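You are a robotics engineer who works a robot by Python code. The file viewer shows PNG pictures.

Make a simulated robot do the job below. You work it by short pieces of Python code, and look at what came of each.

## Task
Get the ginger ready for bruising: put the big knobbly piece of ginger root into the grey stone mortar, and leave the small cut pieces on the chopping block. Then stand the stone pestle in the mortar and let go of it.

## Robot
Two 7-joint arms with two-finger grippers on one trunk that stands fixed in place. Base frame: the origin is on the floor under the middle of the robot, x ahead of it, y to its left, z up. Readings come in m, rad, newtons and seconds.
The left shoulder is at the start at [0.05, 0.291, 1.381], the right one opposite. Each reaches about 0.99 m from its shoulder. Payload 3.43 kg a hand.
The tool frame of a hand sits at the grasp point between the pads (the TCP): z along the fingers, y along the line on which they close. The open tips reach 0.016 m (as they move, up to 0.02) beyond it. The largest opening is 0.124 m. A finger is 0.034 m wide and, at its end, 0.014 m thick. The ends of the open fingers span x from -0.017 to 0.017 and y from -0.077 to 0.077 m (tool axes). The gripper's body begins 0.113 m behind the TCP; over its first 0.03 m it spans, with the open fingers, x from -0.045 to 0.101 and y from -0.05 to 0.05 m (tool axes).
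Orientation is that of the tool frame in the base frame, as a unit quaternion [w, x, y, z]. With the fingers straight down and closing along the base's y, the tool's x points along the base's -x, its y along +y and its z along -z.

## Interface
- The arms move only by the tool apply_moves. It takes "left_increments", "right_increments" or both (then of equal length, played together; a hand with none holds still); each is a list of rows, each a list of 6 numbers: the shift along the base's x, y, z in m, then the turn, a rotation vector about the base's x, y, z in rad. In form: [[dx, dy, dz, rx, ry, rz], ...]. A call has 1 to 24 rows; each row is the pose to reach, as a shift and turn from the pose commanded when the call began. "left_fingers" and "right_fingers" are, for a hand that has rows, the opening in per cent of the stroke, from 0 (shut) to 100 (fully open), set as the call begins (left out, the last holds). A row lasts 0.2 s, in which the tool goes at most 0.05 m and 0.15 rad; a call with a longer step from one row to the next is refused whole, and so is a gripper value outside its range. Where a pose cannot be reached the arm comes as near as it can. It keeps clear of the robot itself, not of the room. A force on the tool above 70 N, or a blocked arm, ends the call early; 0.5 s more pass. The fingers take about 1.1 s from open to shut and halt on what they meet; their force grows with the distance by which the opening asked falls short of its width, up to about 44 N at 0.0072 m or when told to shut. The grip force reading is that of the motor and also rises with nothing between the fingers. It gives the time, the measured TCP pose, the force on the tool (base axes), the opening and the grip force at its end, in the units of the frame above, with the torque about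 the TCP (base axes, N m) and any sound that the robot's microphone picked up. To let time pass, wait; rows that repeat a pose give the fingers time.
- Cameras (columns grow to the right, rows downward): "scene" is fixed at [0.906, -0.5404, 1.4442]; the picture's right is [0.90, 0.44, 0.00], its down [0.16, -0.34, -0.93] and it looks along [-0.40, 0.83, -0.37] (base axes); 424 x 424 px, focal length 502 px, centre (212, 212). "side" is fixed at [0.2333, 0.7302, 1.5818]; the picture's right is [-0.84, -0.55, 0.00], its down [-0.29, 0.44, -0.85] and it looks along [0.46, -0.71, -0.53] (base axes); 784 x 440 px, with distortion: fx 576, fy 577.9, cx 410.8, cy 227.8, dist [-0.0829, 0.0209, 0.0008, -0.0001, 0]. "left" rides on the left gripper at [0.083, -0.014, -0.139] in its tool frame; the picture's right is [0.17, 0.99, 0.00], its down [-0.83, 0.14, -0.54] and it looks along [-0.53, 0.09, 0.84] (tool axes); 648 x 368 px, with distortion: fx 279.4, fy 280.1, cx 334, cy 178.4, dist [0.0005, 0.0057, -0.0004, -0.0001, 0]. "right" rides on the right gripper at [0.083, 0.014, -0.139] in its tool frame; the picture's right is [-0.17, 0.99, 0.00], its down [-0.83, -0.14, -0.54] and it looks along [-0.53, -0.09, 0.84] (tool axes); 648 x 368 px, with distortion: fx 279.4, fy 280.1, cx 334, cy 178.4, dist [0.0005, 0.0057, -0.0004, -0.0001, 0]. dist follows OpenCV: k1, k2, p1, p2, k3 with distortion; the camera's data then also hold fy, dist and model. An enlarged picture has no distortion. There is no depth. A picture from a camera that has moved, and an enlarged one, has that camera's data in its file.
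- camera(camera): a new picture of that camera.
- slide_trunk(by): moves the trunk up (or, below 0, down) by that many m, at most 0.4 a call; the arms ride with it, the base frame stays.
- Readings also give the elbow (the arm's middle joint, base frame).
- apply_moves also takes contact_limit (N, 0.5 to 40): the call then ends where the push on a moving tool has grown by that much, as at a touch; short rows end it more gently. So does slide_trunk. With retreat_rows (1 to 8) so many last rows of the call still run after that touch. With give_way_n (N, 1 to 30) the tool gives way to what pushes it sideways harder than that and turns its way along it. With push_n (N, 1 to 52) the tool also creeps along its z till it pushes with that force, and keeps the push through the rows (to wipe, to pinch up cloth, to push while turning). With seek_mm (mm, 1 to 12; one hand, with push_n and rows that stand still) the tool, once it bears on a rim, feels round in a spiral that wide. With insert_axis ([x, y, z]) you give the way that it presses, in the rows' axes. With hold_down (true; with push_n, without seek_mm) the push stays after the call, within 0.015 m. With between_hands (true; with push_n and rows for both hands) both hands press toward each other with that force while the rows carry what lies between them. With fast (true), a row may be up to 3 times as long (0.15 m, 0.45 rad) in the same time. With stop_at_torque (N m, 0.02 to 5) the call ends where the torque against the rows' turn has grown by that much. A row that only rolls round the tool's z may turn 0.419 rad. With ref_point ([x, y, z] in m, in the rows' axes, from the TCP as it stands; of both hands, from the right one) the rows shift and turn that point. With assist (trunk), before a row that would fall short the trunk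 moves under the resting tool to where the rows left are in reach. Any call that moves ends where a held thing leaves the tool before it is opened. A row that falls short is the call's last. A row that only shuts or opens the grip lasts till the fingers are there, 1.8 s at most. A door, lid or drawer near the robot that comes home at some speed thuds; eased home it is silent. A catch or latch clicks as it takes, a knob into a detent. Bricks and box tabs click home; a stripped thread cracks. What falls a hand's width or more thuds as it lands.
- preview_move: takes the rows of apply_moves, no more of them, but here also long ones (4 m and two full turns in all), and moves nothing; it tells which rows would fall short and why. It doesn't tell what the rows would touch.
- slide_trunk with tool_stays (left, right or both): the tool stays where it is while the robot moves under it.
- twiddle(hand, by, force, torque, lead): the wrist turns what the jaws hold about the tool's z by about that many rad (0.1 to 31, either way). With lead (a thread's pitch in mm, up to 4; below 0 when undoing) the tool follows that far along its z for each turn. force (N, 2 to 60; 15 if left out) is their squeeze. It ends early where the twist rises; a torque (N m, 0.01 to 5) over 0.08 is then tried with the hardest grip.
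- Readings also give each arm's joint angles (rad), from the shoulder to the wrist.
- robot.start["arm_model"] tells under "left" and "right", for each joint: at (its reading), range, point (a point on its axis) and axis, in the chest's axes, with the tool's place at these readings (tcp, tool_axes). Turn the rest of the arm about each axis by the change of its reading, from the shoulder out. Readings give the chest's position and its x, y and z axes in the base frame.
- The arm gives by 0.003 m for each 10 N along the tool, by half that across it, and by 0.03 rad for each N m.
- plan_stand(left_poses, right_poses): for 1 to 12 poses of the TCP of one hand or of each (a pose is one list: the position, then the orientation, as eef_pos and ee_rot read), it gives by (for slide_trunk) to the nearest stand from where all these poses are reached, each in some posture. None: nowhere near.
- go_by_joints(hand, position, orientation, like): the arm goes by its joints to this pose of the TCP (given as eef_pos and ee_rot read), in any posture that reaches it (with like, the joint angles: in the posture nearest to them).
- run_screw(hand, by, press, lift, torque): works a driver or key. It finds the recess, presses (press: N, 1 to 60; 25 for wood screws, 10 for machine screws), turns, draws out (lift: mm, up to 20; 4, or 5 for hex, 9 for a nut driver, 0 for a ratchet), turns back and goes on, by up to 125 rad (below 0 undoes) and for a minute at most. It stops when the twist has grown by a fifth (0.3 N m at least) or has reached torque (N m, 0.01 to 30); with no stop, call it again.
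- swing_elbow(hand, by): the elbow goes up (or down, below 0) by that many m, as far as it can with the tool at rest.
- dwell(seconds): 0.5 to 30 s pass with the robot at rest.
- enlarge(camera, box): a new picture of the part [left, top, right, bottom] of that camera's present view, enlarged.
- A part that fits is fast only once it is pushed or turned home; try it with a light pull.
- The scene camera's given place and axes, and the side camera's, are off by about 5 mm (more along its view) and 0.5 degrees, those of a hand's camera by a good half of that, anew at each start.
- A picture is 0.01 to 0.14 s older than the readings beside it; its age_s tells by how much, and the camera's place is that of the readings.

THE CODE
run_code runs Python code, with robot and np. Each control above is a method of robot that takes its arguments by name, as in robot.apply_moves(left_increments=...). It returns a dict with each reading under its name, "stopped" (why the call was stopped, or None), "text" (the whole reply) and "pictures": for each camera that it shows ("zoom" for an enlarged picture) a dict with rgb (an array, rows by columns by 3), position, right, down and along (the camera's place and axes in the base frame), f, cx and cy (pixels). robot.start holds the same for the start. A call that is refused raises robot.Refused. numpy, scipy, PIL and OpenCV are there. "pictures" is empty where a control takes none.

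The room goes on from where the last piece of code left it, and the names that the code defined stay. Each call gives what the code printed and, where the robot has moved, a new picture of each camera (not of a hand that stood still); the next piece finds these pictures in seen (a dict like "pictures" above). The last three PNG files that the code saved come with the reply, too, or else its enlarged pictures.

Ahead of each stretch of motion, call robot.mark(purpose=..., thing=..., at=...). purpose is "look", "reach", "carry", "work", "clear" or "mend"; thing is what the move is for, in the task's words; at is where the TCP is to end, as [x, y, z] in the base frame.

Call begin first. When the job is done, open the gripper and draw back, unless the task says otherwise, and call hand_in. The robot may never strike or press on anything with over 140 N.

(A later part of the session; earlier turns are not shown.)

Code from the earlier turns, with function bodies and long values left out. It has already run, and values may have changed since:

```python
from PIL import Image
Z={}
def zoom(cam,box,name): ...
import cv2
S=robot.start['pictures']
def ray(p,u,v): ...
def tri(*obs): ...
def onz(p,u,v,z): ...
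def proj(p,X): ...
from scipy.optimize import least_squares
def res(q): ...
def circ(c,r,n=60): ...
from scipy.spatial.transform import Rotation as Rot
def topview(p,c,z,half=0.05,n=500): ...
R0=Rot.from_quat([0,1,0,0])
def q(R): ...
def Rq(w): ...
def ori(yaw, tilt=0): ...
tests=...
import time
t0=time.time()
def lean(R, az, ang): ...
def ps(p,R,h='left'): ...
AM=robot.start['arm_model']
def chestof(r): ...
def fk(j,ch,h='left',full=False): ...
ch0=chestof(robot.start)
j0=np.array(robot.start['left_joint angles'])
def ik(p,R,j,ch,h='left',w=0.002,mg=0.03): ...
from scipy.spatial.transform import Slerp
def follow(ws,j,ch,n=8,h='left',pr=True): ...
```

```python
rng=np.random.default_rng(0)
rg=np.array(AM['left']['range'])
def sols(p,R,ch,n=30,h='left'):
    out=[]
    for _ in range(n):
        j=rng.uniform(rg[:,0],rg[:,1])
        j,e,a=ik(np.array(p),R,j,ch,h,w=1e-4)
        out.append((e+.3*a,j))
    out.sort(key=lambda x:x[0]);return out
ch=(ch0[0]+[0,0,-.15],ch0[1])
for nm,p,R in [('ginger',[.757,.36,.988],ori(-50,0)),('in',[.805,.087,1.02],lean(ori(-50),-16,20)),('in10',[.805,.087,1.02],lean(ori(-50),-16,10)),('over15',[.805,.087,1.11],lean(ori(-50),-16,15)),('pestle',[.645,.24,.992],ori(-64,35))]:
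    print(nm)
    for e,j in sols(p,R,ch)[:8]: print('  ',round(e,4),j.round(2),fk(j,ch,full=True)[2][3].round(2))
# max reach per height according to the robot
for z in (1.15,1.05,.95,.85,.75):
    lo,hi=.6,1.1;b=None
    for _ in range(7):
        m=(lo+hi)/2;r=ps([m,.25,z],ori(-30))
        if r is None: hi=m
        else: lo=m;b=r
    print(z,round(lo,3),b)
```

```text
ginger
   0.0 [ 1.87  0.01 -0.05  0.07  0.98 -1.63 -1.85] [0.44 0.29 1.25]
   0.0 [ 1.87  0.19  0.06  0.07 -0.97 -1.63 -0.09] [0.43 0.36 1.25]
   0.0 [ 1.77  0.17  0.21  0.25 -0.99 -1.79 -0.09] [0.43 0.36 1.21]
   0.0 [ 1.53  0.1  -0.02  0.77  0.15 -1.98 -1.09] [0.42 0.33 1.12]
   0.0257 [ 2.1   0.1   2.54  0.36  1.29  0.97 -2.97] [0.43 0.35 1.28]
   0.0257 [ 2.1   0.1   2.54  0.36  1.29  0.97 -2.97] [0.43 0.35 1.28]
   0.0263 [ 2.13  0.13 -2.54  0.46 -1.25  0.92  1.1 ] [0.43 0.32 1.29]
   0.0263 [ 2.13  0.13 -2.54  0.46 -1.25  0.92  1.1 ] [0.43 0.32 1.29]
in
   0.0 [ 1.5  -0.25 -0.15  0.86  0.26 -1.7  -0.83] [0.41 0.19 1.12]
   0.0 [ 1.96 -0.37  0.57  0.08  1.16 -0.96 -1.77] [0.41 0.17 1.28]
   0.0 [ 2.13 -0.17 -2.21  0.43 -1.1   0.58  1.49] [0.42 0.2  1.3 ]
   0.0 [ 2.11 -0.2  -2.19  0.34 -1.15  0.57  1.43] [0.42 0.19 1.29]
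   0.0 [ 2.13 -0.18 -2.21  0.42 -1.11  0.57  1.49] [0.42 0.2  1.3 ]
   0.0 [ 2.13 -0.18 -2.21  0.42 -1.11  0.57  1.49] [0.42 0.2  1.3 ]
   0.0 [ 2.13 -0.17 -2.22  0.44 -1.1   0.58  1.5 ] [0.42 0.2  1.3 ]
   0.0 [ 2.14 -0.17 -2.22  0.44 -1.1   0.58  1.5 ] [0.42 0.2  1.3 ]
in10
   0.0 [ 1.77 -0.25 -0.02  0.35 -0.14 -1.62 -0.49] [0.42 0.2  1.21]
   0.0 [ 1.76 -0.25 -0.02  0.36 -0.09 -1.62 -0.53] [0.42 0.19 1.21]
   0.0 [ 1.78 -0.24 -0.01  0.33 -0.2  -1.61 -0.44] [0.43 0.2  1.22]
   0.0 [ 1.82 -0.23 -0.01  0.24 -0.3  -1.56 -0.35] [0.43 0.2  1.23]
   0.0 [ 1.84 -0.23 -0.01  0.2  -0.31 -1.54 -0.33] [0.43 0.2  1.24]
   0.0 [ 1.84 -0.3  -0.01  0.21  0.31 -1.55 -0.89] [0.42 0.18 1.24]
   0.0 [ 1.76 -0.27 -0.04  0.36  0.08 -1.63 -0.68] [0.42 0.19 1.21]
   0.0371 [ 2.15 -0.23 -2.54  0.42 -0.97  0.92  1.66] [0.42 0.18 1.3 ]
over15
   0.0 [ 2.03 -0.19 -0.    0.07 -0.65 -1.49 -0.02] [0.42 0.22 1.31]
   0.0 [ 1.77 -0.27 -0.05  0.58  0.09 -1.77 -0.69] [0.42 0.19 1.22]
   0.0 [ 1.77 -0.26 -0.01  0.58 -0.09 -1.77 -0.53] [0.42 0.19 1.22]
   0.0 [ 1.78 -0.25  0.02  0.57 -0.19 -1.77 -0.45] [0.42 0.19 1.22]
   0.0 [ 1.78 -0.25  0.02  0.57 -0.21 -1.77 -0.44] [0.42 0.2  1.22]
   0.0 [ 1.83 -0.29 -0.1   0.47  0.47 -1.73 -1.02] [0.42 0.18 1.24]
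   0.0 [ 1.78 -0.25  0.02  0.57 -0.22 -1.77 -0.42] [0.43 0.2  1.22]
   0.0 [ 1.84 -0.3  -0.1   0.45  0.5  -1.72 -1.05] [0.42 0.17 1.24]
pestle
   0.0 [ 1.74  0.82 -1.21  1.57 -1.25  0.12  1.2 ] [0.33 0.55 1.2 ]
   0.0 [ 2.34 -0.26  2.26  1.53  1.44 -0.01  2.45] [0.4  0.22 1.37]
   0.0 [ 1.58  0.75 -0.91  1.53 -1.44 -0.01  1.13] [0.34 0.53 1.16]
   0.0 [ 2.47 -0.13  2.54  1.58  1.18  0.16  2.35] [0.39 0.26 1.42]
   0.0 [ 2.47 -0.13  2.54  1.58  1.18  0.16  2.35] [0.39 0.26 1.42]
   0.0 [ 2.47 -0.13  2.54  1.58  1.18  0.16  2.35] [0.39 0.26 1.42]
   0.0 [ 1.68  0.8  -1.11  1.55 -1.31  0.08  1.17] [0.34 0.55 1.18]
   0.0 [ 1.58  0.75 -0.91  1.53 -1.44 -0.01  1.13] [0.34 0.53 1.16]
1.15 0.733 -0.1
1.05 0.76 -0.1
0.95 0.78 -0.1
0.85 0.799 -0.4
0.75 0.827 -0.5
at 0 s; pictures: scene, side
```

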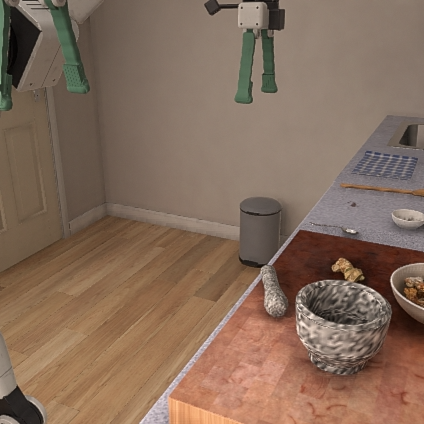

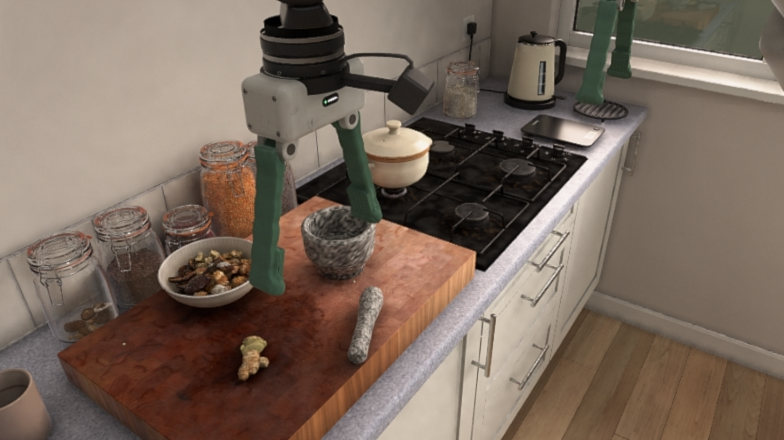

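```python
def margin(j): return np.min(np.minimum(j-rg[:,0],rg[:,1]-j))
MC=np.array([.805,.0865])
def place_pose(theta,yaw,laz,lang,flip=False,r0=.013,L=.10,zh=1.01):
    # pestle leans so the handle goes toward azimuth laz
    R=ori(yaw,theta-90) if not flip else ori(yaw+180,90-theta)
    R=lean(R,laz+180,lang)
    u=np.array([np.cos(np.radians(laz)),np.sin(np.radians(laz)),0])
    head=np.r_[MC,zh]+r0*u
    ax=u*np.sin(np.radians(lang))+np.array([0,0,np.cos(np.radians(lang))])
    return head+L*ax,R
for dz in (-.1,-.17):
  ch=(ch0[0]+[0,0,dz],ch0[1])
  for theta in (20,35):
    jg,e,a=ik(np.array([.645,.24,.992]),ori(-64,theta),np.array([1.74,.82,-1.21,1.57,-1.25,.12,1.2]),ch)
    print(dz,theta,jg.round(2),round(e,4))
    for yaw in (-80,-100,-120,-140,-160):
        row=[]
        for laz,lang in ((164,22),(164,0),(110,22),(220,22)):
            p,R=place_pose(theta,yaw,laz,lang)
            j,W=follow([([.645,.24,1.1],ori(-64,theta-15)),(p+[0,0,.09],R),(p,R)],jg,ch,n=5,pr=False)
            row.append((round(W,3),round(margin(j),2)))
            if (laz,lang)==(164,22): jj=j;zz=R.apply([0,0,1])
        print('  ',yaw,np.array(row).tolist(),jj.round(2),zz.round(2))
```

```text
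-0.1 20 [ 1.81  0.66 -1.35  1.42 -1.4   0.03  1.21] 0.0
   -80 [[0.243, 0.03], [0.333, 0.03], [0.227, 0.03], [0.372, 0.03]] [ 2.32 -0.37 -2.54  0.94 -1.44  0.34  1.29] [-0.01  0.88 -0.47]
   -100 [[0.185, 0.03], [0.242, 0.03], [0.131, 0.03], [0.309, 0.03]] [ 2.27 -0.37 -2.53  0.96 -1.44  0.05  1.1 ] [ 0.29  0.89 -0.35]
   -120 [[0.122, 0.03], [0.142, 0.03], [0.039, 0.03], [0.169, 0.03]] [ 2.21 -0.37 -2.47  1.   -1.44 -0.28  0.97] [ 0.58  0.78 -0.23]
   -140 [[0.06, 0.03], [0.032, 0.03], [0.0, 0.11], [0.103, 0.03]] [ 2.17 -0.37 -2.48  1.12 -1.44 -0.56  0.93] [ 0.81  0.58 -0.12]
   -160 [[0.012, 0.03], [0.0, 0.03], [0.0, 0.14], [0.032, 0.03]] [ 2.19 -0.34 -2.54  1.37 -1.44 -0.84  1.  ] [ 0.95  0.3  -0.03]
-0.1 35 [ 1.66  0.82 -1.23  1.56 -1.17  0.08  1.15] 0.0
   -80 [[0.169, 0.03], [0.282, 0.03], [0.176, 0.03], [0.301, 0.03]] [ 2.29 -0.37 -2.53  0.8  -1.44  0.43  1.22] [ 0.09  0.74 -0.67]
   -100 [[0.114, 0.03], [0.203, 0.03], [0.091, 0.03], [0.241, 0.03]] [ 2.27 -0.37 -2.45  0.87 -1.44  0.12  1.05] [ 0.35  0.75 -0.56]
   -120 [[0.048, 0.03], [0.114, 0.03], [0.007, 0.06], [0.166, 0.03]] [ 2.23 -0.37 -2.38  0.95 -1.44 -0.16  0.91] [ 0.6   0.65 -0.46]
   -140 [[0.0, 0.06], [0.018, 0.03], [0.0, 0.24], [0.081, 0.04]] [ 2.26 -0.34 -2.39  1.19 -1.39 -0.4   0.88] [ 0.8   0.48 -0.36]
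   -160 [[0.0, 0.17], [0.0, 0.25], [0.0, 0.49], [0.0, 0.03]] [ 2.26 -0.12 -2.28  1.51 -1.3  -0.81  0.68] [ 0.93  0.23 -0.28]
-0.17 20 [ 1.98  0.65 -1.43  1.43 -1.44  0.15  1.26] 0.0
   -80 [[0.255, 0.03], [0.344, 0.03], [0.246, 0.03], [0.376, 0.03]] [ 2.45 -0.37 -2.54  1.01 -1.44  0.4   1.26] [-0.01  0.88 -0.47]
   -100 [[0.189, 0.03], [0.247, 0.03], [0.144, 0.03], [0.307, 0.03]] [ 2.41 -0.37 -2.53  1.02 -1.44  0.13  1.06] [ 0.29  0.89 -0.35]
   -120 [[0.118, 0.03], [0.145, 0.03], [0.048, 0.03], [0.211, 0.03]] [ 2.37 -0.37 -2.48  1.08 -1.44 -0.18  0.95] [ 0.58  0.78 -0.23]
   -140 [[0.052, 0.03], [0.034, 0.03], [0.0, 0.05], [0.112, 0.06]] [ 2.35 -0.37 -2.46  1.22 -1.44 -0.45  0.92] [ 0.81  0.58 -0.12]
   -160 [[0.0, 0.03], [0.0, 0.03], [0.0, 0.1], [0.029, 0.03]] [ 2.37 -0.36 -2.54  1.48 -1.42 -0.73  1.02] [ 0.95  0.3  -0.03]
-0.17 35 [ 1.77  0.82 -1.2   1.57 -1.28  0.14  1.21] 0.0
   -80 [[0.184, 0.03], [0.298, 0.03], [0.197, 0.03], [0.309, 0.03]] [ 2.42 -0.37 -2.54  0.85 -1.44  0.49  1.19] [ 0.09  0.74 -0.67]
   -100 [[0.123, 0.03], [0.214, 0.03], [0.111, 0.03], [0.244, 0.03]] [ 2.4  -0.37 -2.46  0.91 -1.44  0.22  1.  ] [ 0.35  0.75 -0.56]
   -120 [[0.051, 0.03], [0.124, 0.03], [0.022, 0.03], [0.165, 0.03]] [ 2.38 -0.37 -2.39  0.99 -1.44 -0.06  0.86] [ 0.6   0.65 -0.46]
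   -140 [[0.0, 0.06], [0.029, 0.03], [0.0, 0.27], [0.079, 0.03]] [ 2.42 -0.34 -2.39  1.24 -1.37 -0.29  0.84] [ 0.8   0.48 -0.36]
   -160 [[0.0, 0.21], [0.0, 0.22], [0.0, 0.45], [0.0, 0.03]] [ 2.43 -0.12 -2.29  1.57 -1.26 -0.68  0.65] [ 0.93  0.23 -0.28]
at 0 s; pictures: none, as the robot has not moved
```

```python
def st(s,t): return np.array([-.5446*s+.8387*t,.8387*s+.5446*t])
out=np.array([(0.747,0.381),(0.756,0.378),(0.764,0.371),(0.768,0.360),(0.776,0.354),(0.782,0.343),(0.764,0.330),(0.756,0.336),(0.748,0.332),(0.740,0.333),(0.736,0.341),(0.747,0.348),(0.740,0.358),(0.745,0.367),(0.742,0.373)])
print(np.c_[out@[-.5446,.8387],out@[.8387,.5446]].round(4))
G=np.r_[.750,.354,.990]
for dz in (-.1,-.15,-.2):
  ch=(ch0[0]+[0,0,dz],ch0[1])
  for nm,seed,l0,l1 in (('down',[1.6,.1,-.05,.6,0,-1.8,-1.0],3,17),('out',[2.1,.2,-2.2,.45,-1.2,.7,1.1],10,22)):
    print(dz,nm)
    Rg=lean(ori(-57,4),5,l0);Rm=lean(ori(-20),-16,l1)
    j,e,a=ik(G,Rg,np.array(seed),ch)
    follow([(G,Rg),(G+[-.01,0,.07],lean(Rg,0,5)),([.765,.18,1.11],Rm),([.783,.088,1.10],Rm),([.808,.082,1.025],Rm),([.783,.088,1.10],Rm),([.70,.2,1.10],ori(-45,30)),([.63,.27,1.05],ori(-64,35)),([.645,.24,.992],ori(-64,35))],j,ch)
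```

```text
[[-0.0873  0.834 ]
 [-0.0947  0.8399]
 [-0.1049  0.8428]
 [-0.1163  0.8402]
 [-0.1257  0.8436]
 [-0.1382  0.8427]
 [-0.1393  0.8205]
 [-0.1299  0.817 ]
 [-0.1289  0.8082]
 [-0.1237  0.802 ]
 [-0.1148  0.803 ]
 [-0.1149  0.816 ]
 [-0.1027  0.8156]
 [-0.0979  0.8247]
 [-0.0913  0.8255]]
-0.1 down
[0.75  0.354 0.99 ] [ 1.36  0.07  0.12  0.98 -0.02 -1.93 -1.1 ] 0.0 0.0 worst 0.0 elbow [0.4  0.32 1.11]
[0.74  0.354 1.06 ] [ 1.39  0.06  0.12  1.11 -0.   -1.98 -1.12] 0.0186 0.018 worst 0.024 elbow [0.4  0.32 1.12]
[0.765 0.18  1.11 ] [ 1.44 -0.14 -0.05  1.16  0.05 -1.98 -0.24] 0.0 0.0 worst 0.0242 elbow [0.41 0.23 1.14]
[0.783 0.088 1.1  ] [ 1.52 -0.25 -0.12  0.93  0.09 -1.84 -0.15] 0.0 0.0 worst 0.0 elbow [0.41 0.19 1.17]
[0.808 0.082 1.025] [ 1.51 -0.25 -0.11  0.73  0.08 -1.62 -0.15] 0.0 0.0 worst 0.0 elbow [0.41 0.19 1.17]
[0.783 0.088 1.1  ] [ 1.52 -0.25 -0.12  0.93  0.09 -1.84 -0.15] 0.0 0.0 worst 0.0 elbow [0.41 0.19 1.17]
[0.7 0.2 1.1] [ 1.2  -0.27  0.27  1.58 -0.   -1.98 -0.83] 0.0253 0.067 worst 0.0453 elbow [0.36 0.2  1.06]
[0.63 0.27 1.05] [ 1.06 -0.34  0.55  1.73 -0.   -1.98 -1.4 ] 0.0632 0.195 worst 0.1218 elbow [0.32 0.18 1.03]
[0.645 0.24  0.992] [ 1.04 -0.35  0.55  1.66 -0.   -1.98 -1.41] 0.0325 0.094 worst 0.1143 elbow [0.31 0.17 1.02]
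-0.1 out
[0.75  0.354 0.99 ] [ 2.14  0.43 -2.13  0.95 -1.1   0.36  1.17] 0.0 0.0 worst 0.0 elbow [0.41 0.42 1.35]
[0.74  0.354 1.06 ] [ 2.27  0.53 -2.07  1.16 -1.13  0.27  1.24] 0.0 0.0 worst 0.0 elbow [0.38 0.46 1.39]
[0.765 0.18  1.11 ] [ 2.22  0.27 -1.84  1.04 -1.23  0.18  2.04] 0.0 0.0 worst 0.0 elbow [0.41 0.36 1.39]
[0.783 0.088 1.1  ] [ 2.19  0.   -1.89  0.74 -1.21  0.25  2.03] 0.0 0.0 worst 0.0 elbow [0.42 0.26 1.38]
[0.808 0.082 1.025] [ 2.05 -0.11 -2.01  0.5  -1.1   0.32  1.97] 0.0 0.0 worst 0.0 elbow [0.43 0.22 1.33]
[0.783 0.088 1.1  ] [ 2.19  0.   -1.9   0.74 -1.21  0.25  2.04] 0.0 0.0 worst 0.0 elbow [0.42 0.26 1.38]
[0.7 0.2 1.1] [ 2.21  0.63 -1.79  1.5  -1.02  0.19  1.75] 0.0 0.0 worst 0.0 elbow [0.37 0.49 1.38]
[0.63 0.27 1.05] [ 2.15  0.92 -1.84  1.67 -0.89  0.33  1.34] 0.0 0.0 worst 0.0 elbow [0.3  0.58 1.34]
[0.645 0.24  0.992] [ 2.03  0.84 -1.86  1.62 -0.78  0.26  1.33] 0.0 0.0 worst 0.0 elbow [0.33 0.56 1.31]
-0.15 down
[0.75  0.354 0.99 ] [ 1.44  0.07  0.11  0.95 -0.   -1.98 -1.11] 0.0076 0.002 worst 0.0083 elbow [0.41 0.32 1.09]
[0.74  0.354 1.06 ] [ 1.52  0.08  0.11  0.97 -0.   -1.98 -1.12] 0.0365 0.016 worst 0.0413 elbow [0.42 0.32 1.12]
[0.765 0.18  1.11 ] [ 1.55 -0.15 -0.01  1.05  0.   -1.98 -0.21] 0.0146 0.011 worst 0.0417 elbow [0.42 0.23 1.13]
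[0.783 0.088 1.1  ] [ 1.61 -0.26 -0.08  0.89  0.03 -1.89 -0.1 ] 0.0 0.0 worst 0.0128 elbow [0.42 0.19 1.16]
[0.808 0.082 1.025] [ 1.58 -0.26 -0.08  0.73  0.03 -1.69 -0.1 ] 0.0 0.0 worst 0.0 elbow [0.41 0.19 1.14]
[0.783 0.088 1.1  ] [ 1.61 -0.26 -0.08  0.89  0.03 -1.89 -0.1 ] 0.0 0.0 worst 0.0 elbow [0.42 0.19 1.16]
[0.7 0.2 1.1] [ 1.28 -0.27  0.26  1.54 -0.   -1.98 -0.8 ] 0.0424 0.107 worst 0.0745 elbow [0.37 0.2  1.04]
[0.63 0.27 1.05] [ 1.11 -0.34  0.52  1.75  0.   -1.98 -1.34] 0.0801 0.25 worst 0.155 elbow [0.33 0.18 0.99]
[0.645 0.24  0.992] [ 1.08 -0.36  0.52  1.68 -0.   -1.98 -1.35] 0.0508 0.15 worst 0.1477 elbow [0.32 0.17 0.98]
-0.15 out
[0.75  0.354 0.99 ] [ 2.21  0.41 -2.13  0.93 -1.17  0.42  1.15] 0.0 0.0 worst 0.0 elbow [0.4  0.42 1.33]
[0.74  0.354 1.06 ] [ 2.34  0.51 -2.08  1.11 -1.2   0.33  1.21] 0.0 0.0 worst 0.0 elbow [0.37 0.45 1.37]
[0.765 0.18  1.11 ] [ 2.3   0.23 -1.85  0.96 -1.29  0.25  2.  ] 0.0 0.0 worst 0.0 elbow [0.41 0.35 1.37]
[0.783 0.088 1.1  ] [ 2.26 -0.05 -1.93  0.63 -1.27  0.36  1.98] 0.0 0.0 worst 0.0 elbow [0.41 0.24 1.36]
[0.808 0.082 1.025] [ 2.12 -0.15 -2.06  0.44 -1.15  0.43  1.96] 0.0 0.0 worst 0.0 elbow [0.42 0.21 1.3 ]
[0.783 0.088 1.1  ] [ 2.26 -0.05 -1.94  0.64 -1.26  0.37  1.99] 0.0 0.0 worst 0.0 elbow [0.41 0.24 1.36]
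[0.7 0.2 1.1] [ 2.29  0.61 -1.78  1.46 -1.08  0.26  1.76] 0.0 0.0 worst 0.0 elbow [0.36 0.48 1.35]
[0.63 0.27 1.05] [ 2.23  0.91 -1.82  1.67 -0.96  0.39  1.36] 0.0 0.0 worst 0.0 elbow [0.3  0.58 1.31]
[0.645 0.24  0.992] [ 2.12  0.85 -1.83  1.63 -0.86  0.31  1.37] 0.0 0.0 worst 0.0 elbow [0.32 0.56 1.28]
-0.2 down
[0.75  0.354 0.99 ] [ 1.58  0.08  0.1   0.8  -0.   -1.98 -1.1 ] 0.0225 0.006 worst 0.0243 elbow [0.42 0.33 1.09]
[0.74  0.354 1.06 ] [ 2.02  0.22  0.35  0.06 -1.44 -1.86  0.21] 0.0093 0.025 worst 0.0497 elbow [0.42 0.38 1.25]
[0.765 0.18  1.11 ] [ 2.11 -0.02  0.06  0.06 -1.44 -1.56  1.11] 0.0031 0.008 worst 0.018 elbow [0.42 0.28 1.29]
[0.783 0.088 1.1  ] [ 2.07 -0.16  0.04  0.11 -1.06 -1.54  0.88] 0.0 0.0 worst 0.0018 elbow [0.42 0.23 1.28]
[0.808 0.082 1.025] [ 1.93 -0.18 -0.06  0.18 -0.85 -1.45  0.7 ] 0.0 0.0 worst 0.0 elbow [0.43 0.22 1.22]
[0.783 0.088 1.1  ] [ 2.07 -0.16  0.03  0.11 -1.06 -1.54  0.88] 0.0 0.0 worst 0.0 elbow [0.42 0.23 1.28]
[0.7 0.2 1.1] [ 2.05  0.08  0.58  0.06 -1.44 -1.78  0.55] 0.0597 0.162 worst 0.1084 elbow [0.43 0.34 1.26]
[0.63 0.27 1.05] [ 1.88  0.22  0.99  0.06 -1.44 -1.98  0.03] 0.1122 0.14 worst 0.1543 elbow [0.42 0.4  1.19]
[0.645 0.24  0.992] [ 1.81  0.18  1.    0.06 -1.44 -1.98  0.02] 0.0846 0.222 worst 0.1542 elbow [0.42 0.39 1.16]
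-0.2 out
[0.75  0.354 0.99 ] [ 2.28  0.38 -2.15  0.88 -1.24  0.48  1.1 ] 0.0 0.0 worst 0.0 elbow [0.4  0.41 1.3 ]
[0.74  0.354 1.06 ] [ 2.41  0.46 -2.09  1.04 -1.27  0.41  1.16] 0.0 0.0 worst 0.0 elbow [0.37 0.44 1.34]
[0.765 0.18  1.11 ] [ 2.37  0.18 -1.87  0.84 -1.35  0.34  1.93] 0.0 0.0 worst 0.0 elbow [0.4  0.33 1.35]
[0.783 0.088 1.1  ] [ 2.33 -0.16 -2.11  0.44 -1.3   0.59  1.92] 0.0 0.0 worst 0.0 elbow [0.4  0.2  1.32]
[0.808 0.082 1.025] [ 2.19 -0.21 -2.24  0.36 -1.15  0.65  1.99] 0.0 0.0 worst 0.0 elbow [0.41 0.19 1.27]
[0.783 0.088 1.1  ] [ 2.33 -0.16 -2.11  0.45 -1.29  0.6   1.93] 0.0 0.0 worst 0.0 elbow [0.4  0.2  1.32]
[0.7 0.2 1.1] [ 2.4   0.57 -1.84  1.41 -1.1   0.36  1.77] 0.0 0.0 worst 0.0 elbow [0.35 0.47 1.34]
[0.63 0.27 1.05] [ 2.36  0.89 -1.87  1.64 -0.99  0.47  1.4 ] 0.0 0.0 worst 0.0 elbow [0.29 0.57 1.29]
[0.645 0.24  0.992] [ 2.24  0.83 -1.88  1.64 -0.88  0.38  1.42] 0.0 0.0 worst 0.0 elbow [0.32 0.55 1.27]
at 0 s; pictures: none, as the robot has not moved
```

```python
for dz in (0,-.05,-.1):
  ch=(ch0[0]+[0,0,dz],ch0[1])
  for l0,l1 in ((0,20),(3,23)):
    print(dz,l0,l1)
    Rg=lean(ori(-57,4),5,l0);Rm=lean(ori(-20),-16,l1)
    j,e,a=ik(G,Rg,np.array([2.1,.2,-2.2,.45,-1.2,.7,1.1]),ch)
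    follow([(G+[-.02,0.01,.09],lean(Rg,0,5)),(G,Rg),([.783,.088,1.10],Rm),([.808,.082,1.025],Rm)],j,ch)
```

```text
0 0 20
[0.73  0.364 1.08 ] [ 2.14  0.41 -2.21  0.91 -1.11  0.48  1.16] 0.0 0.0 worst 0.0 elbow [0.41 0.42 1.45]
[0.75  0.354 0.99 ] [ 1.88  0.13 -2.54  0.37 -0.96  0.9   1.14] 0.0007 0.002 worst 0.0014 elbow [0.43 0.32 1.35]
[0.783 0.088 1.1  ] [ 2.03 -0.01 -1.89  0.7  -1.14  0.17  2.01] 0.0 0.0 worst 0.0001 elbow [0.43 0.26 1.42]
[0.808 0.082 1.025] [ 1.88 -0.22 -2.28  0.29 -0.93  0.51  2.05] 0.0 0.0 worst 0.0001 elbow [0.42 0.18 1.35]
0 3 23
[0.73  0.364 1.08 ] [ 2.11  0.48 -2.07  0.99 -1.15  0.33  1.15] 0.0 0.0 worst 0.0 elbow [0.4  0.44 1.44]
[0.75  0.354 0.99 ] [ 1.91  0.22 -2.29  0.5  -1.05  0.63  1.06] 0.0 0.0 worst 0.0 elbow [0.43 0.35 1.36]
[0.783 0.088 1.1  ] [ 2.01  0.06 -1.81  0.83 -1.12  0.04  2.04] 0.0 0.0 worst 0.0 elbow [0.44 0.28 1.42]
[0.808 0.082 1.025] [ 1.88 -0.1  -1.93  0.48 -1.    0.16  1.92] 0.0 0.0 worst 0.0 elbow [0.43 0.22 1.36]
-0.05 0 20
[0.73  0.364 1.08 ] [ 2.22  0.4  -2.23  0.91 -1.17  0.55  1.14] 0.0 0.0 worst 0.0 elbow [0.4  0.42 1.43]
[0.75  0.354 0.99 ] [ 1.99  0.16 -2.53  0.47 -1.02  0.9   1.13] 0.0 0.0 worst 0.0 elbow [0.43 0.33 1.34]
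[0.783 0.088 1.1  ] [ 2.12 -0.02 -1.95  0.7  -1.17  0.27  2.04] 0.0 0.0 worst 0.0 elbow [0.43 0.25 1.4 ]
[0.808 0.082 1.025] [ 1.97 -0.19 -2.19  0.36 -1.01  0.48  2.01] 0.0 0.0 worst 0.0 elbow [0.42 0.19 1.34]
-0.05 3 23
[0.73  0.364 1.08 ] [ 2.19  0.47 -2.07  0.98 -1.22  0.38  1.13] 0.0 0.0 worst 0.0 elbow [0.4  0.44 1.42]
[0.75  0.354 0.99 ] [ 2.    0.24 -2.26  0.56 -1.14  0.62  1.03] 0.0 0.0 worst 0.0 elbow [0.43 0.36 1.35]
[0.783 0.088 1.1  ] [ 2.09  0.05 -1.8   0.82 -1.18  0.09  2.04] 0.0 0.0 worst 0.0 elbow [0.43 0.28 1.4 ]
[0.808 0.082 1.025] [ 1.96 -0.07 -1.91  0.54 -1.06  0.17  1.94] 0.0 0.0 worst 0.0 elbow [0.43 0.23 1.34]
-0.1 0 20
[0.73  0.364 1.08 ] [ 2.28  0.36 -2.23  0.84 -1.26  0.61  1.07] 0.0 0.0 worst 0.0 elbow [0.4 0.4 1.4]
[0.75  0.354 0.99 ] [ 2.06  0.14 -2.54  0.44 -1.13  0.94  1.05] 0.0004 0.002 worst 0.0009 elbow [0.43 0.33 1.31]
[0.783 0.088 1.1  ] [ 2.17 -0.06 -1.9   0.59 -1.27  0.31  1.95] 0.0 0.0 worst 0.0001 elbow [0.42 0.24 1.37]
[0.808 0.082 1.025] [ 2.04 -0.21 -2.2   0.33 -1.08  0.54  1.98] 0.0 0.0 worst 0.0 elbow [0.42 0.18 1.31]
-0.1 3 23
[0.73  0.364 1.08 ] [ 2.27  0.44 -2.09  0.94 -1.28  0.44  1.09] 0.0 0.0 worst 0.0 elbow [0.39 0.43 1.4 ]
[0.75  0.354 0.99 ] [ 2.08  0.24 -2.28  0.57 -1.21  0.67  1.  ] 0.0 0.0 worst 0.0 elbow [0.43 0.36 1.33]
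[0.783 0.088 1.1  ] [ 2.17  0.03 -1.82  0.77 -1.23  0.17  2.02] 0.0 0.0 worst 0.0 elbow [0.42 0.27 1.38]
[0.808 0.082 1.025] [ 2.04 -0.07 -1.91  0.55 -1.12  0.22  1.95] 0.0 0.0 worst 0.0 elbow [0.43 0.23 1.32]
at 0 s; pictures: none, as the robot has not moved
```

```python
cur={'p':np.array(robot.start['left_eef_pos']),'R':Rq(robot.start['left_ee_rot'])}
def rel(p,R): return list(np.array(p)-cur['p'])+list((R*cur['R'].inv()).as_rotvec())
Rg=lean(ori(-57,4),5,3)
print(robot.preview_move(left_increments=[rel([.735,.365,1.1],lean(Rg,0,5)),rel(G,Rg)])['text'])
for l0 in (0,3,6,9): print(l0,ps(G,lean(ori(-57,4),5,l0)))
for l1 in (20,23,26,30,35): print(l1,ps([.808,.082,1.025],lean(ori(-20),-16,l1)))
print(ps([.735,.365,1.12],lean(Rg,0,5)))
```

```text
left hand would fall short: row 1, 2 (row 1: joint 2, 5 at its end (1 is at the shoulder); short by 0.057 m and 0.209 rad; another posture of the arm reaches the last pose; with assist the robot looks for a place from which the rows are in reach)
0 -0.2
3 -0.2
6 -0.2
9 -0.2
20 -0.2
23 -0.2
26 -0.2
30 -0.2
35 -0.2
-0.1
at 0 s; pictures: scene, side
```

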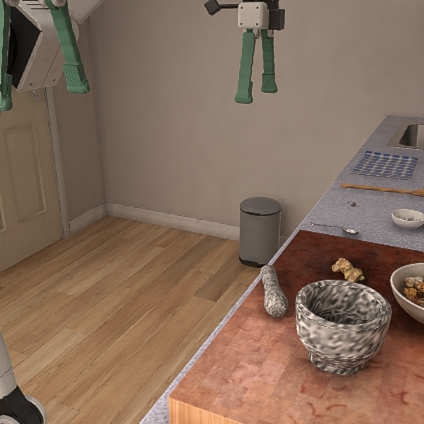

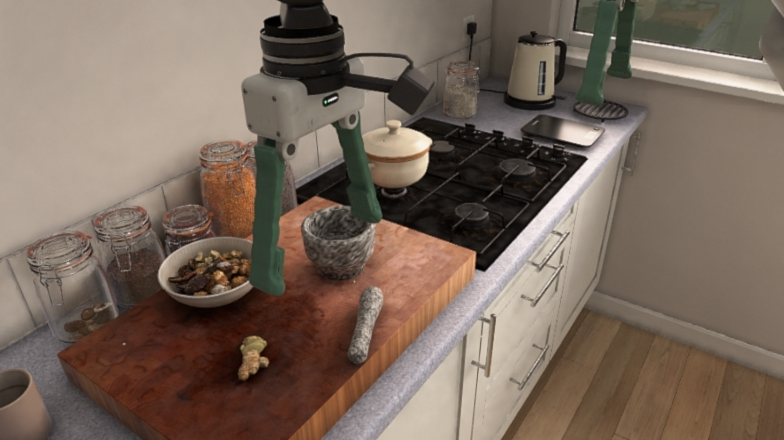

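```python
P1=np.array([.728,.368,1.135]);R1=lean(Rg,0,5)
j1,e,a=ik(P1,R1,np.array([2.15,.5,-2.07,1.05,-1.2,.33,1.15]),ch0);print(j1.round(2),e,a)
for s in np.linspace(0,1,7): print(fk(j0+(j1-j0)*s,ch0)[0].round(2))
robot.mark(purpose='reach',thing='big piece of ginger root',at=G.tolist())
r=robot.go_by_joints(hand='left',position=P1.tolist(),orientation=[float(x) for x in q(R1)],like=j1.tolist())
print(r['text'])
```

```text
[ 2.2   0.48 -2.07  0.99 -1.23  0.38  1.12] 2.8874847140746153e-06 1.2042481863999334e-05
[0.55 0.4  1.29]
[0.49 0.63 1.32]
[0.42 0.72 1.21]
[0.44 0.66 1.06]
[0.53 0.51 0.99]
[0.63 0.39 1.01]
[0.73 0.37 1.13]
time_s: 8.6
left_eef_pos: [0.7285, 0.3685, 1.1344]
left_ee_rot: [0.092, 0.477, 0.874, 0.017]
left_wrist_force: [0.0, 0.4, -0.6]
left_torque: [-0.01, -0.02, 0.0]
left_opening: 0.124
left_gripper_force: 0.1
left_joint angles: [2.171, 0.483, -1.99, 0.955, -1.279, 0.332, 1.079]
left_elbow: [0.3961, 0.4434, 1.463]
right_eef_pos: [0.4304, -0.0526, 1.3502]
right_ee_rot: [0.0, 0.0, 1.0, 0.0]
right_wrist_force: [-0.1, -0.2, -0.5]
right_torque: [0.01, 0.01, 0.01]
right_opening: 0.1239
right_gripper_force: 0.0
right_joint angles: [2.934, 0.119, -2.04, 1.791, -1.0, 0.93, -3.011]
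right_elbow: [0.2618, -0.3085, 1.7051]
trunk travel left (down, up): [-0.529, 0.062]
chest position: [0.0319, -0.0006, 1.3879]
chest axes: [[0.9463, 0.0, -0.3233], [0.0, 1.0, 0.0], [0.3233, 0.0, 0.9463]]
at 9 s; pictures: scene, left, side
```

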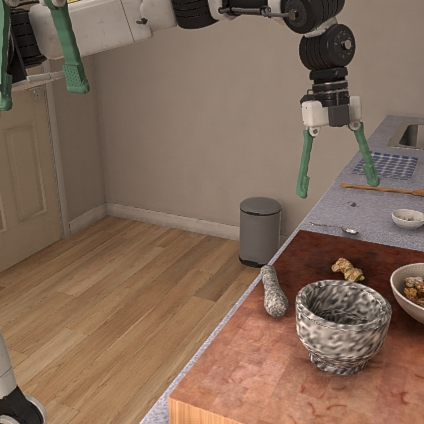

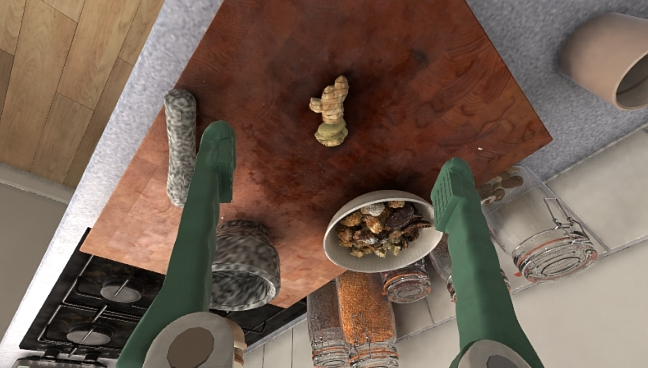

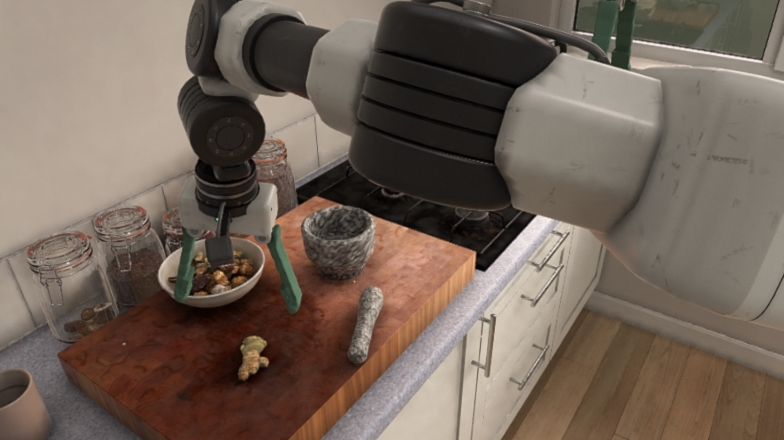

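```python
cur={'p':P1.copy(),'R':R1}
L1=seen['left']
zoom('left',[280,62,380,156],'l5')
zoom('left',[130,80,240,215],'l6')
print('crumb',tri((L1,481,149.5),(Z['l1'],541,317),(Z['s1'],46,303)))
print('far left corner',tri((L1,553,140),(S['left'],343,270)),tri((L1,553,140),(S['left'],343,270),(S['side'],58,354)))
print('near right',tri((L1,79,250),(S['left'],8,56),(S['scene'],168,397)))
Image.fromarray(np.hstack([topview(Z['l5'],(.76,.345),.978),topview(Z['l2'],(.76,.345),.978)])).save('t.png')
Rm=lean(ori(-20),-16,23)
print(robot.preview_move(left_increments=[rel(G+[-.002,0,.04],Rg),rel(G,Rg),rel(G+[-.01,0,.07],lean(Rg,0,5)),rel([.765,.18,1.11],Rm),rel([.783,.088,1.10],Rm),rel([.808,.082,1.025],Rm)])['text'])
```

```text
l5 {'position': array([0.6457, 0.4373, 1.2599]), 'right': array([0.7308, 0.6763, 0.0927]), 'down': array([ 0.4597, -0.5881,  0.6655]), 'along': array([ 0.5045, -0.4437, -0.7406]), 'f': 1110.3, 'cx': 339.9, 'cy': 460.9, 'age_s': 0.046, 'rgb': (372, 648, 3)}
l6 {'position': array([0.6457, 0.4373, 1.2599]), 'right': array([0.7308, 0.6763, 0.0927]), 'down': array([ 0.4597, -0.5881,  0.6655]), 'along': array([ 0.5045, -0.4437, -0.7406]), 'f': 772.4, 'cx': 735.1, 'cy': 271.0, 'age_s': 0.046, 'rgb': (372, 648, 3)}
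crumb (array([0.967 , 0.4283, 0.9645]), [0.0041, 0.0022, 0.0021])
far left corner (array([0.9391, 0.4843, 1.0394]), [0.0011, 0.0011]) (array([1.0322, 0.5019, 0.9651]), [0.0044, 0.0031, 0.0014])
near right (array([ 0.6257, -0.0945,  0.9703]), [0.0017, 0.0016, 0.0003])
every row is in reach
at 9 s; pictures: scene, side, l5.png, l6.png, t.png
```

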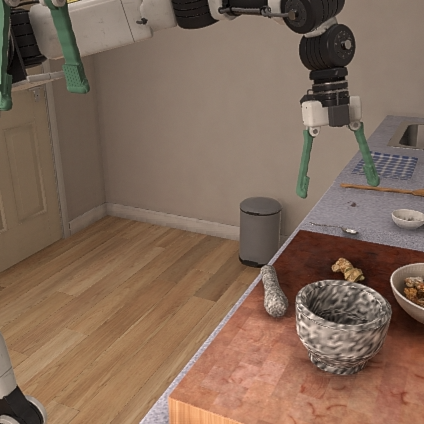

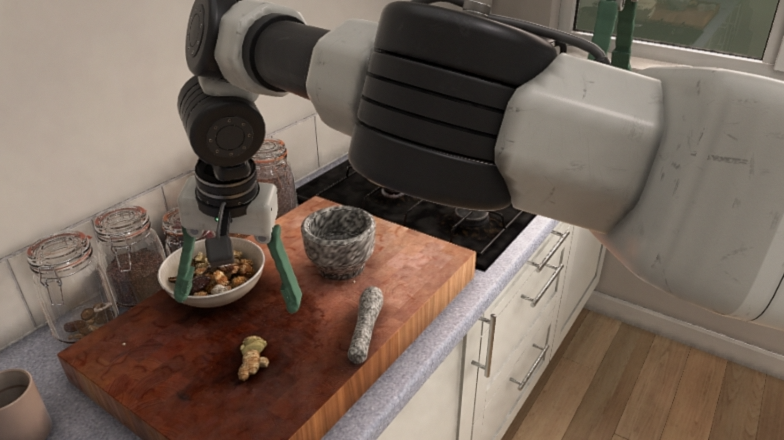

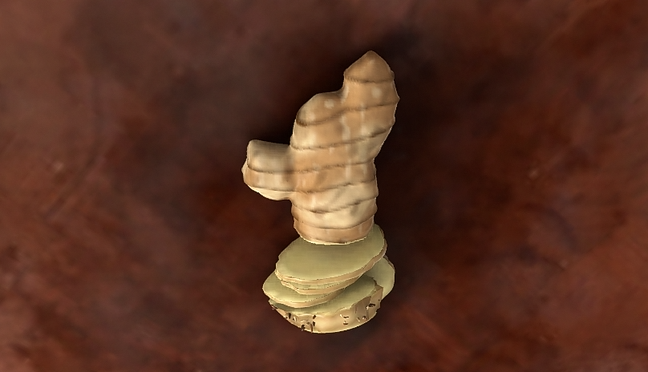

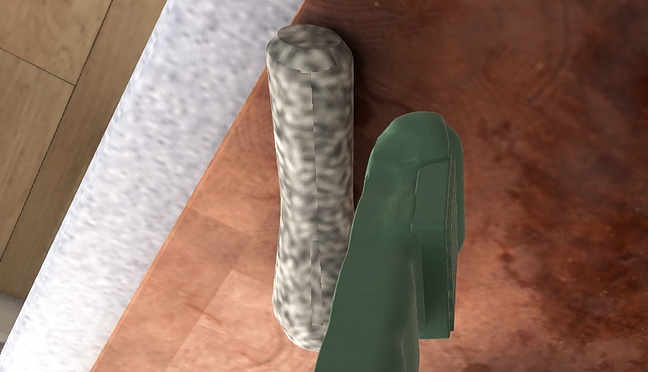

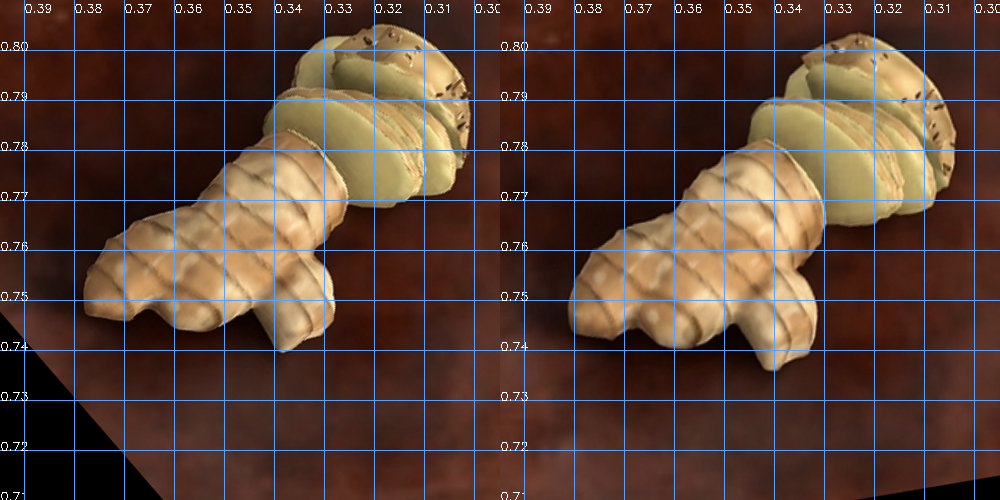

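```python
from scipy.interpolate import CubicSpline
from scipy.spatial.transform import RotationSpline
def rows_for(ws,step=.03,rstep=.11,smooth=True):
    Ps=[cur['p']]+[np.array(p,float) for p,R in ws];Rs=[cur['R']]+[R for p,R in ws]
    T=[0]
    for i in range(1,len(Ps)):
        T.append(T[-1]+max(np.linalg.norm(Ps[i]-Ps[i-1])/step,(Rs[i]*Rs[i-1].inv()).magnitude()/rstep,1e-3))
    n=int(np.ceil(T[-1]));ts=np.linspace(0,T[-1],n+1)[1:]
    from scipy.interpolate import PchipInterpolator
    P=PchipInterpolator(T,np.array(Ps))(ts) if smooth else np.stack([np.interp(ts,T,np.array(Ps)[:,k]) for k in range(3)],1)
    RR=Slerp(T,Rot.concatenate(Rs))(np.clip(ts,0,T[-1]))
    return [[float(x) for x in rel(P[i],RR[i])] for i in range(n)]
def show(r):
    print({k:r.get(k) for k in ('stopped','time_s','left_eef_pos','left_ee_rot','left_wrist_force','left_torque','left_opening','left_gripper_force','left_joint angles')})
    print([l for l in r['text'].split('\n') if not l.startswith(('left_','right_','chest axes','time_s'))])
def move(ws,step=.03,rstep=.11,hold=0,smooth=True,**kw):
    rows=rows_for(ws,step,rstep,smooth);rows+=[rows[-1]]*hold
    pv=robot.preview_move(left_increments=rows)['text']
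    if 'every row' not in pv: print('NOT MOVED',pv);return None
    r=robot.apply_moves(left_increments=rows,**kw)
    if r['stopped']: cur['p']=np.array(r['left_eef_pos']);cur['R']=Rq(r['left_ee_rot'])
    else: cur['p']=np.array(ws[-1][0],float);cur['R']=ws[-1][1]
    show(r);return r
r1=r
robot.mark(purpose='reach',thing='big piece of ginger root',at=G.tolist())
r2=move([([.749,.355,1.03],Rg)],step=.022,left_fingers=50)
L2=r2['pictures']['left']
zoom('left',[255,70,415,200],'l7')
zoom('side',[203,290,303,393],'s7')
zoom('scene',[305,215,390,297],'c7')
```

```text
{'stopped': None, 'time_s': 10.1, 'left_eef_pos': [0.7487, 0.3567, 1.0301], 'left_ee_rot': [0.052, 0.477, 0.877, -0.004], 'left_wrist_force': [0.2, -0.2, -0.2], 'left_torque': [0.01, 0.06, -0.08], 'left_opening': 0.0616, 'left_gripper_force': 0.1, 'left_joint angles': [1.965, 0.229, -2.218, 0.494, -1.173, 0.604, 0.969]}
["left joints allow a turn about the tool's z of: [4.363, -2.094]", 'trunk travel left (down, up): [-0.529, 0.062]', 'chest position: [0.0327, -0.0, 1.3871]']
Traceback (most recent call last):
  File "code16", line 27, in <module>
    L2=r2['pictures']['left']
       ~~~~~~~~~~~~~~^^^^^^^^
KeyError: 'left'
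at 10 s; pictures: scene, left, side
```

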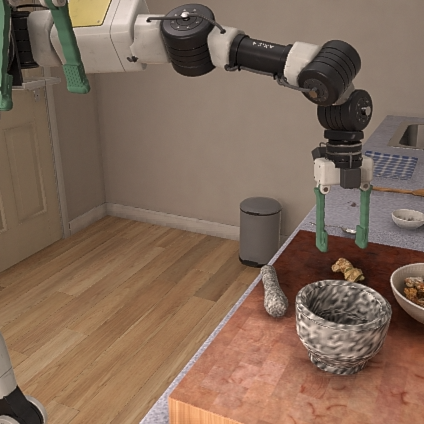

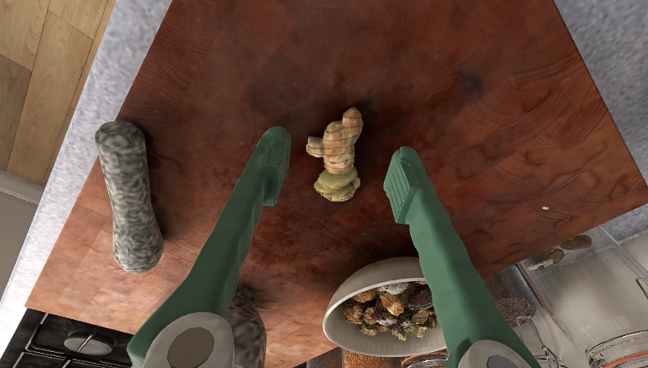

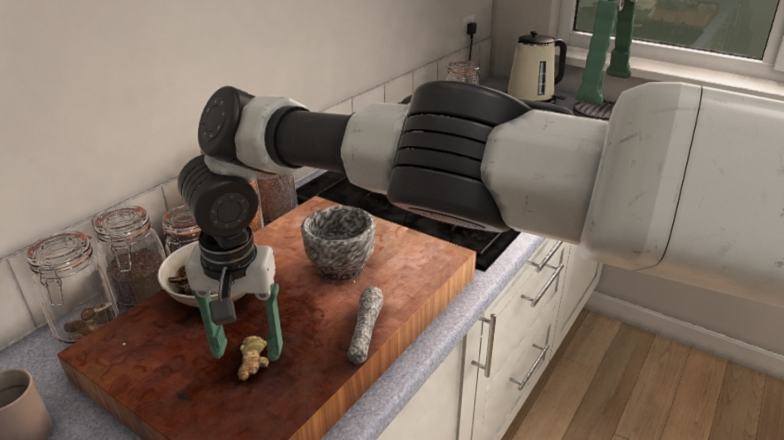

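```python
L2=seen['left']
zoom('left',[255,90,425,220],'l7')
zoom('side',[203,300,303,393],'s7')
zoom('scene',[305,215,390,297],'c7')
```

```text
l7 {'position': array([0.6801, 0.4265, 1.1601]), 'right': array([0.7376, 0.6748, 0.0251]), 'down': array([ 0.5171, -0.5884,  0.6216]), 'along': array([ 0.4343, -0.4455, -0.7829]), 'f': 801.7, 'cx': 306.7, 'cy': 252.8, 'age_s': 0.043, 'rgb': (372, 648, 3)}
s7 {'position': array([0.2333, 0.7302, 1.5818]), 'right': array([-0.8373, -0.5468,  0.    ]), 'down': array([-0.2887,  0.4421, -0.8493]), 'along': array([ 0.4644, -0.7111, -0.528 ]), 'f': 2685.8, 'cx': 1136.8, 'cy': -337.0, 'age_s': 0.066, 'rgb': (443, 784, 3)}
c7 {'position': array([ 0.906 , -0.5404,  1.4442]), 'right': array([0.8999, 0.436 , 0.    ]), 'down': array([ 0.1628, -0.336 , -0.9277]), 'along': array([-0.4045,  0.8349, -0.3733]), 'f': 2505.7, 'cx': -463.9, 'cy': -7.5, 'age_s': 0.083, 'rgb': (424, 424, 3)}
at 10 s; pictures: l7.png, s7.png, c7.png
```

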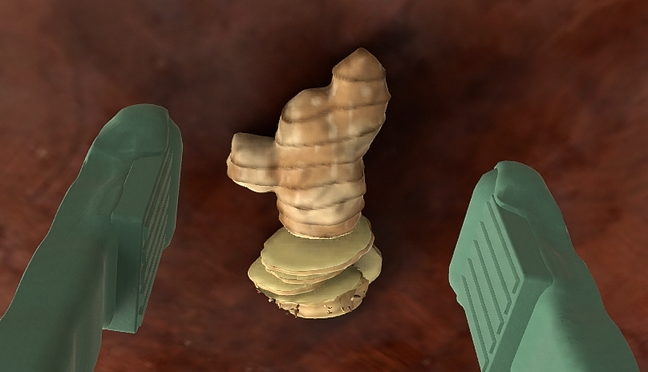

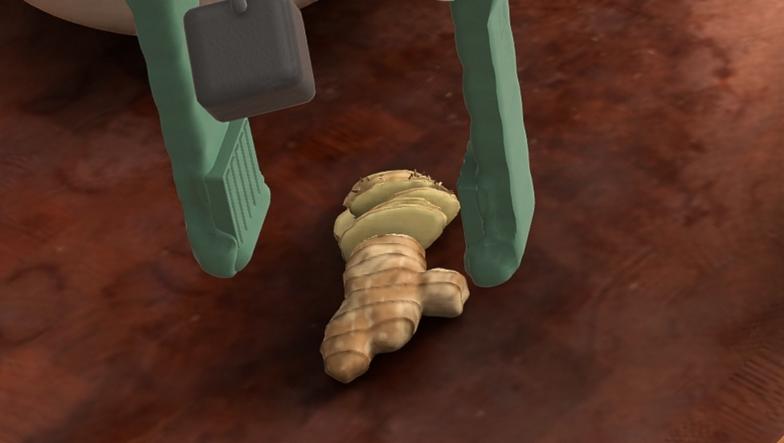

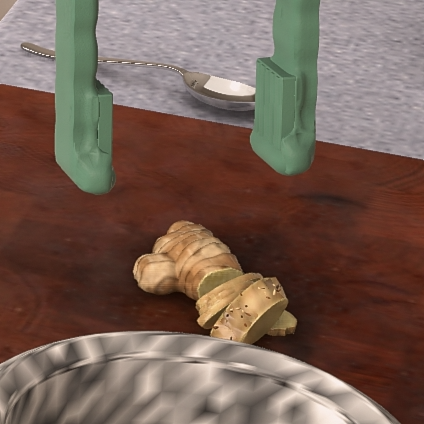

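```python
def corr(p,x):
    B=np.stack([p['right'],p['down'],p['along']],1);B2=B@Rot.from_rotvec(x[3:]).as_matrix()
    d=dict(p);d['position']=p['position']+B@x[:3];d['right'],d['down'],d['along']=B2.T;return d
L0=S['left']
OB={'nr':[('s',S['side'],476,251),('l',L0,8,56),('c',S['scene'],168,397),('l',L1,79,250),('l',L2,24,306)],
'nl':[('l',L0,386,120),('c',Z['c1'],132,22)],
'fl':[('l',Z['l1'],587,356),('s',S['side'],58,354),('l',L1,553,140)],
'fr':[('l',Z['l1'],134,305),('s',Z['s4'],279,5)],
'crumb':[('s',Z['s1'],46,303),('l',Z['l1'],541,317),('l',L1,481,149.5),('l',L2,545.5,208.5)],
'crumb2':[('s',Z['s4'],458,404),('l',Z['l4'],452,38)],
'tip':[('s',Z['s2'],330,364),('l',Z['l2'],457,138),('l',Z['l5'],371,51),('l',Z['l7'],361,47)],
'knob':[('s',Z['s2'],483,273),('l',Z['l2'],320,91),('l',Z['l5'],250,141),('l',Z['l7'],235,134)],
'cut':[('s',Z['s2'],390,168),('l',Z['l5'],335,243),('l',Z['l7'],320,237),('c',Z['c2'],222,184)],
'hend':[('s',Z['s3'],349,387),('l',Z['l3'],562,110),('l',Z['l6'],309,37)]}
names=list(OB);X0=np.concatenate([tri(*[(p,u,v) for _,p,u,v in OB[n]])[0] for n in names])
def ba(x):
    C={'l':x[:6],'c':x[6:12],'s':x[12:18]};zb=x[18];P=x[19:].reshape(-1,3);r=[]
    r+=list(x[:6]/np.r_[[.002]*3,[.004]*3]);r+=list(x[6:12]/np.r_[.004,.004,.007,[.007]*3]);r+=list(x[12:18]/np.r_[.004,.004,.007,[.007]*3])
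    for n,X in zip(names,P):
        for c,p,u,v in OB[n]:
            r+=list((proj(corr(p,C[c]),X)[0]-[u,v])/p['f']/(.003 if c=='l' else .0015))
        if n in('nr','nl','fl','fr'): r.append((X[2]-zb)/.0005)
        if n.startswith('crumb'): r.append((X[2]-zb-.001)/.001)
    return np.array(r)
b=least_squares(ba,np.r_[np.zeros(18),.968,X0],x_scale=.003)
print(b.x[:18].reshape(3,6).round(4),b.x[18],b.cost,np.sqrt(np.diag(np.linalg.inv(b.jac.T@b.jac)))[18])
for n,X in zip(names,b.x[19:].reshape(-1,3)):print(n,X.round(4))
CC={'l':b.x[:6],'c':b.x[6:12],'s':b.x[12:18]}
def cz(k): return corr(Z[k],CC[k[0]])
def fingers(im,p,P,R,op,col):
    for sg in(-1,1):
        c=np.array([[x,sg*(op/2+y),.02] for x,y in((-.017,0),(.017,0),(.017,.014),(-.017,.014))])
        cv2.polylines(im,[proj(p,P+R.apply(c)).round().astype(np.int32)],True,col,1)
for k in('l7','s7','c7'):
    im=Z[k]['rgb'].copy();fingers(im,cz(k),np.array(r2['left_eef_pos']),Rq(r2['left_ee_rot']),.0616,(255,255,0));fingers(im,cz(k),G,Rg,.042,(0,255,255));Image.fromarray(im).save('o'+k+'.png')
```

```text
[[-0.0025 -0.0024 -0.0004 -0.0022 -0.0023  0.0002]
 [-0.0015  0.0004 -0.0032 -0.0041 -0.0008  0.0035]
 [ 0.0013 -0.0021  0.0017  0.0022  0.0011  0.0011]] 0.9684894679367928 8.62757149339913 0.0022727816259789134
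nr [ 0.6243 -0.0996  0.9685]
nl [0.6253 0.4992 0.9685]
fl [1.029  0.4988 0.9685]
fr [ 1.0272 -0.1024  0.9685]
crumb [0.9616 0.4256 0.9695]
crumb2 [0.7607 0.1013 0.9694]
tip [0.7459 0.3767 0.9739]
knob [0.7387 0.3364 0.972 ]
cut [0.7719 0.3327 0.985 ]
hend [0.6319 0.2604 0.9842]
at 10 s; pictures: ol7.png, os7.png, oc7.png
```

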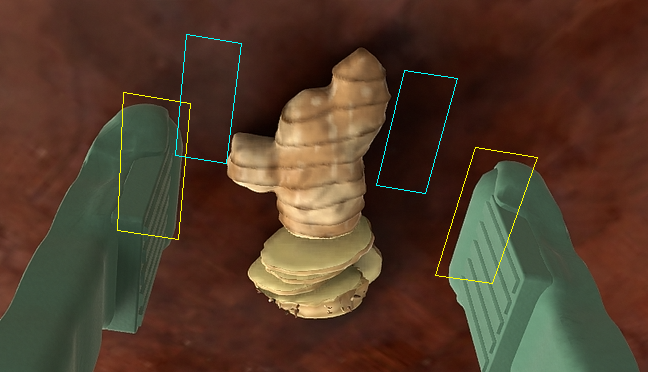

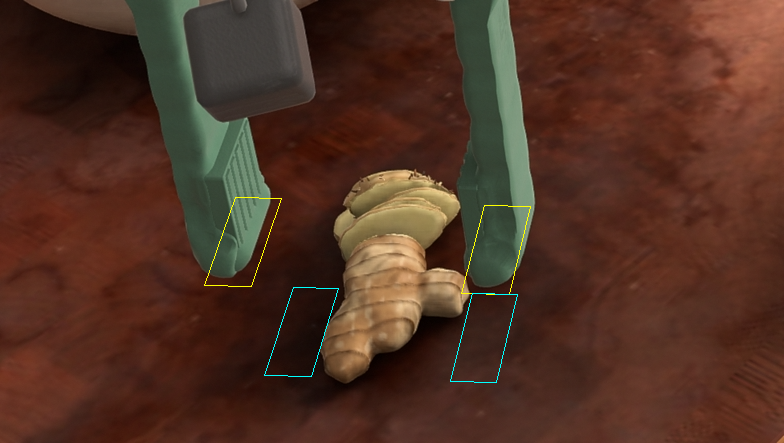

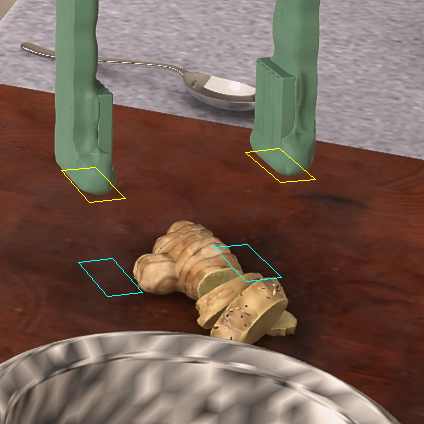

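```python
G=np.array([.7535,.3485,.9915]);Rg=lean(ori(-56,1),5,3)
ims=[]
for k in('l7','s7'):
    c=(.76,.345);im=topview(cz(k),c,.978)
    for sg in(-1,1):
      for op in(.041,.0616):
        cc=G+Rg.apply(np.array([[x,sg*(op/2+y),.0135] for x,y in((-.017,0),(.017,0),(.017,.014),(-.017,.014))]))
        cv2.polylines(im,[np.c_[(c[1]+.05-cc[:,1])*5000,(c[0]+.05-cc[:,0])*5000].astype(np.int32)],True,(255,255,0),1)
    ims.append(im)
Image.fromarray(np.hstack(ims)).save('t.png')
print((G+Rg.apply([[x,y,.02] for x in(-.015,.015) for y in(-.037,.037,-.027,.027)]))[:,2].round(4))
print(robot.preview_move(left_increments=[rel(G,Rg)])['text'])
```

```text
[0.9705 0.9739 0.9709 0.9734 0.9692 0.9726 0.9697 0.9721]
every row is in reach
at 10 s; pictures: scene, side, t.png
```

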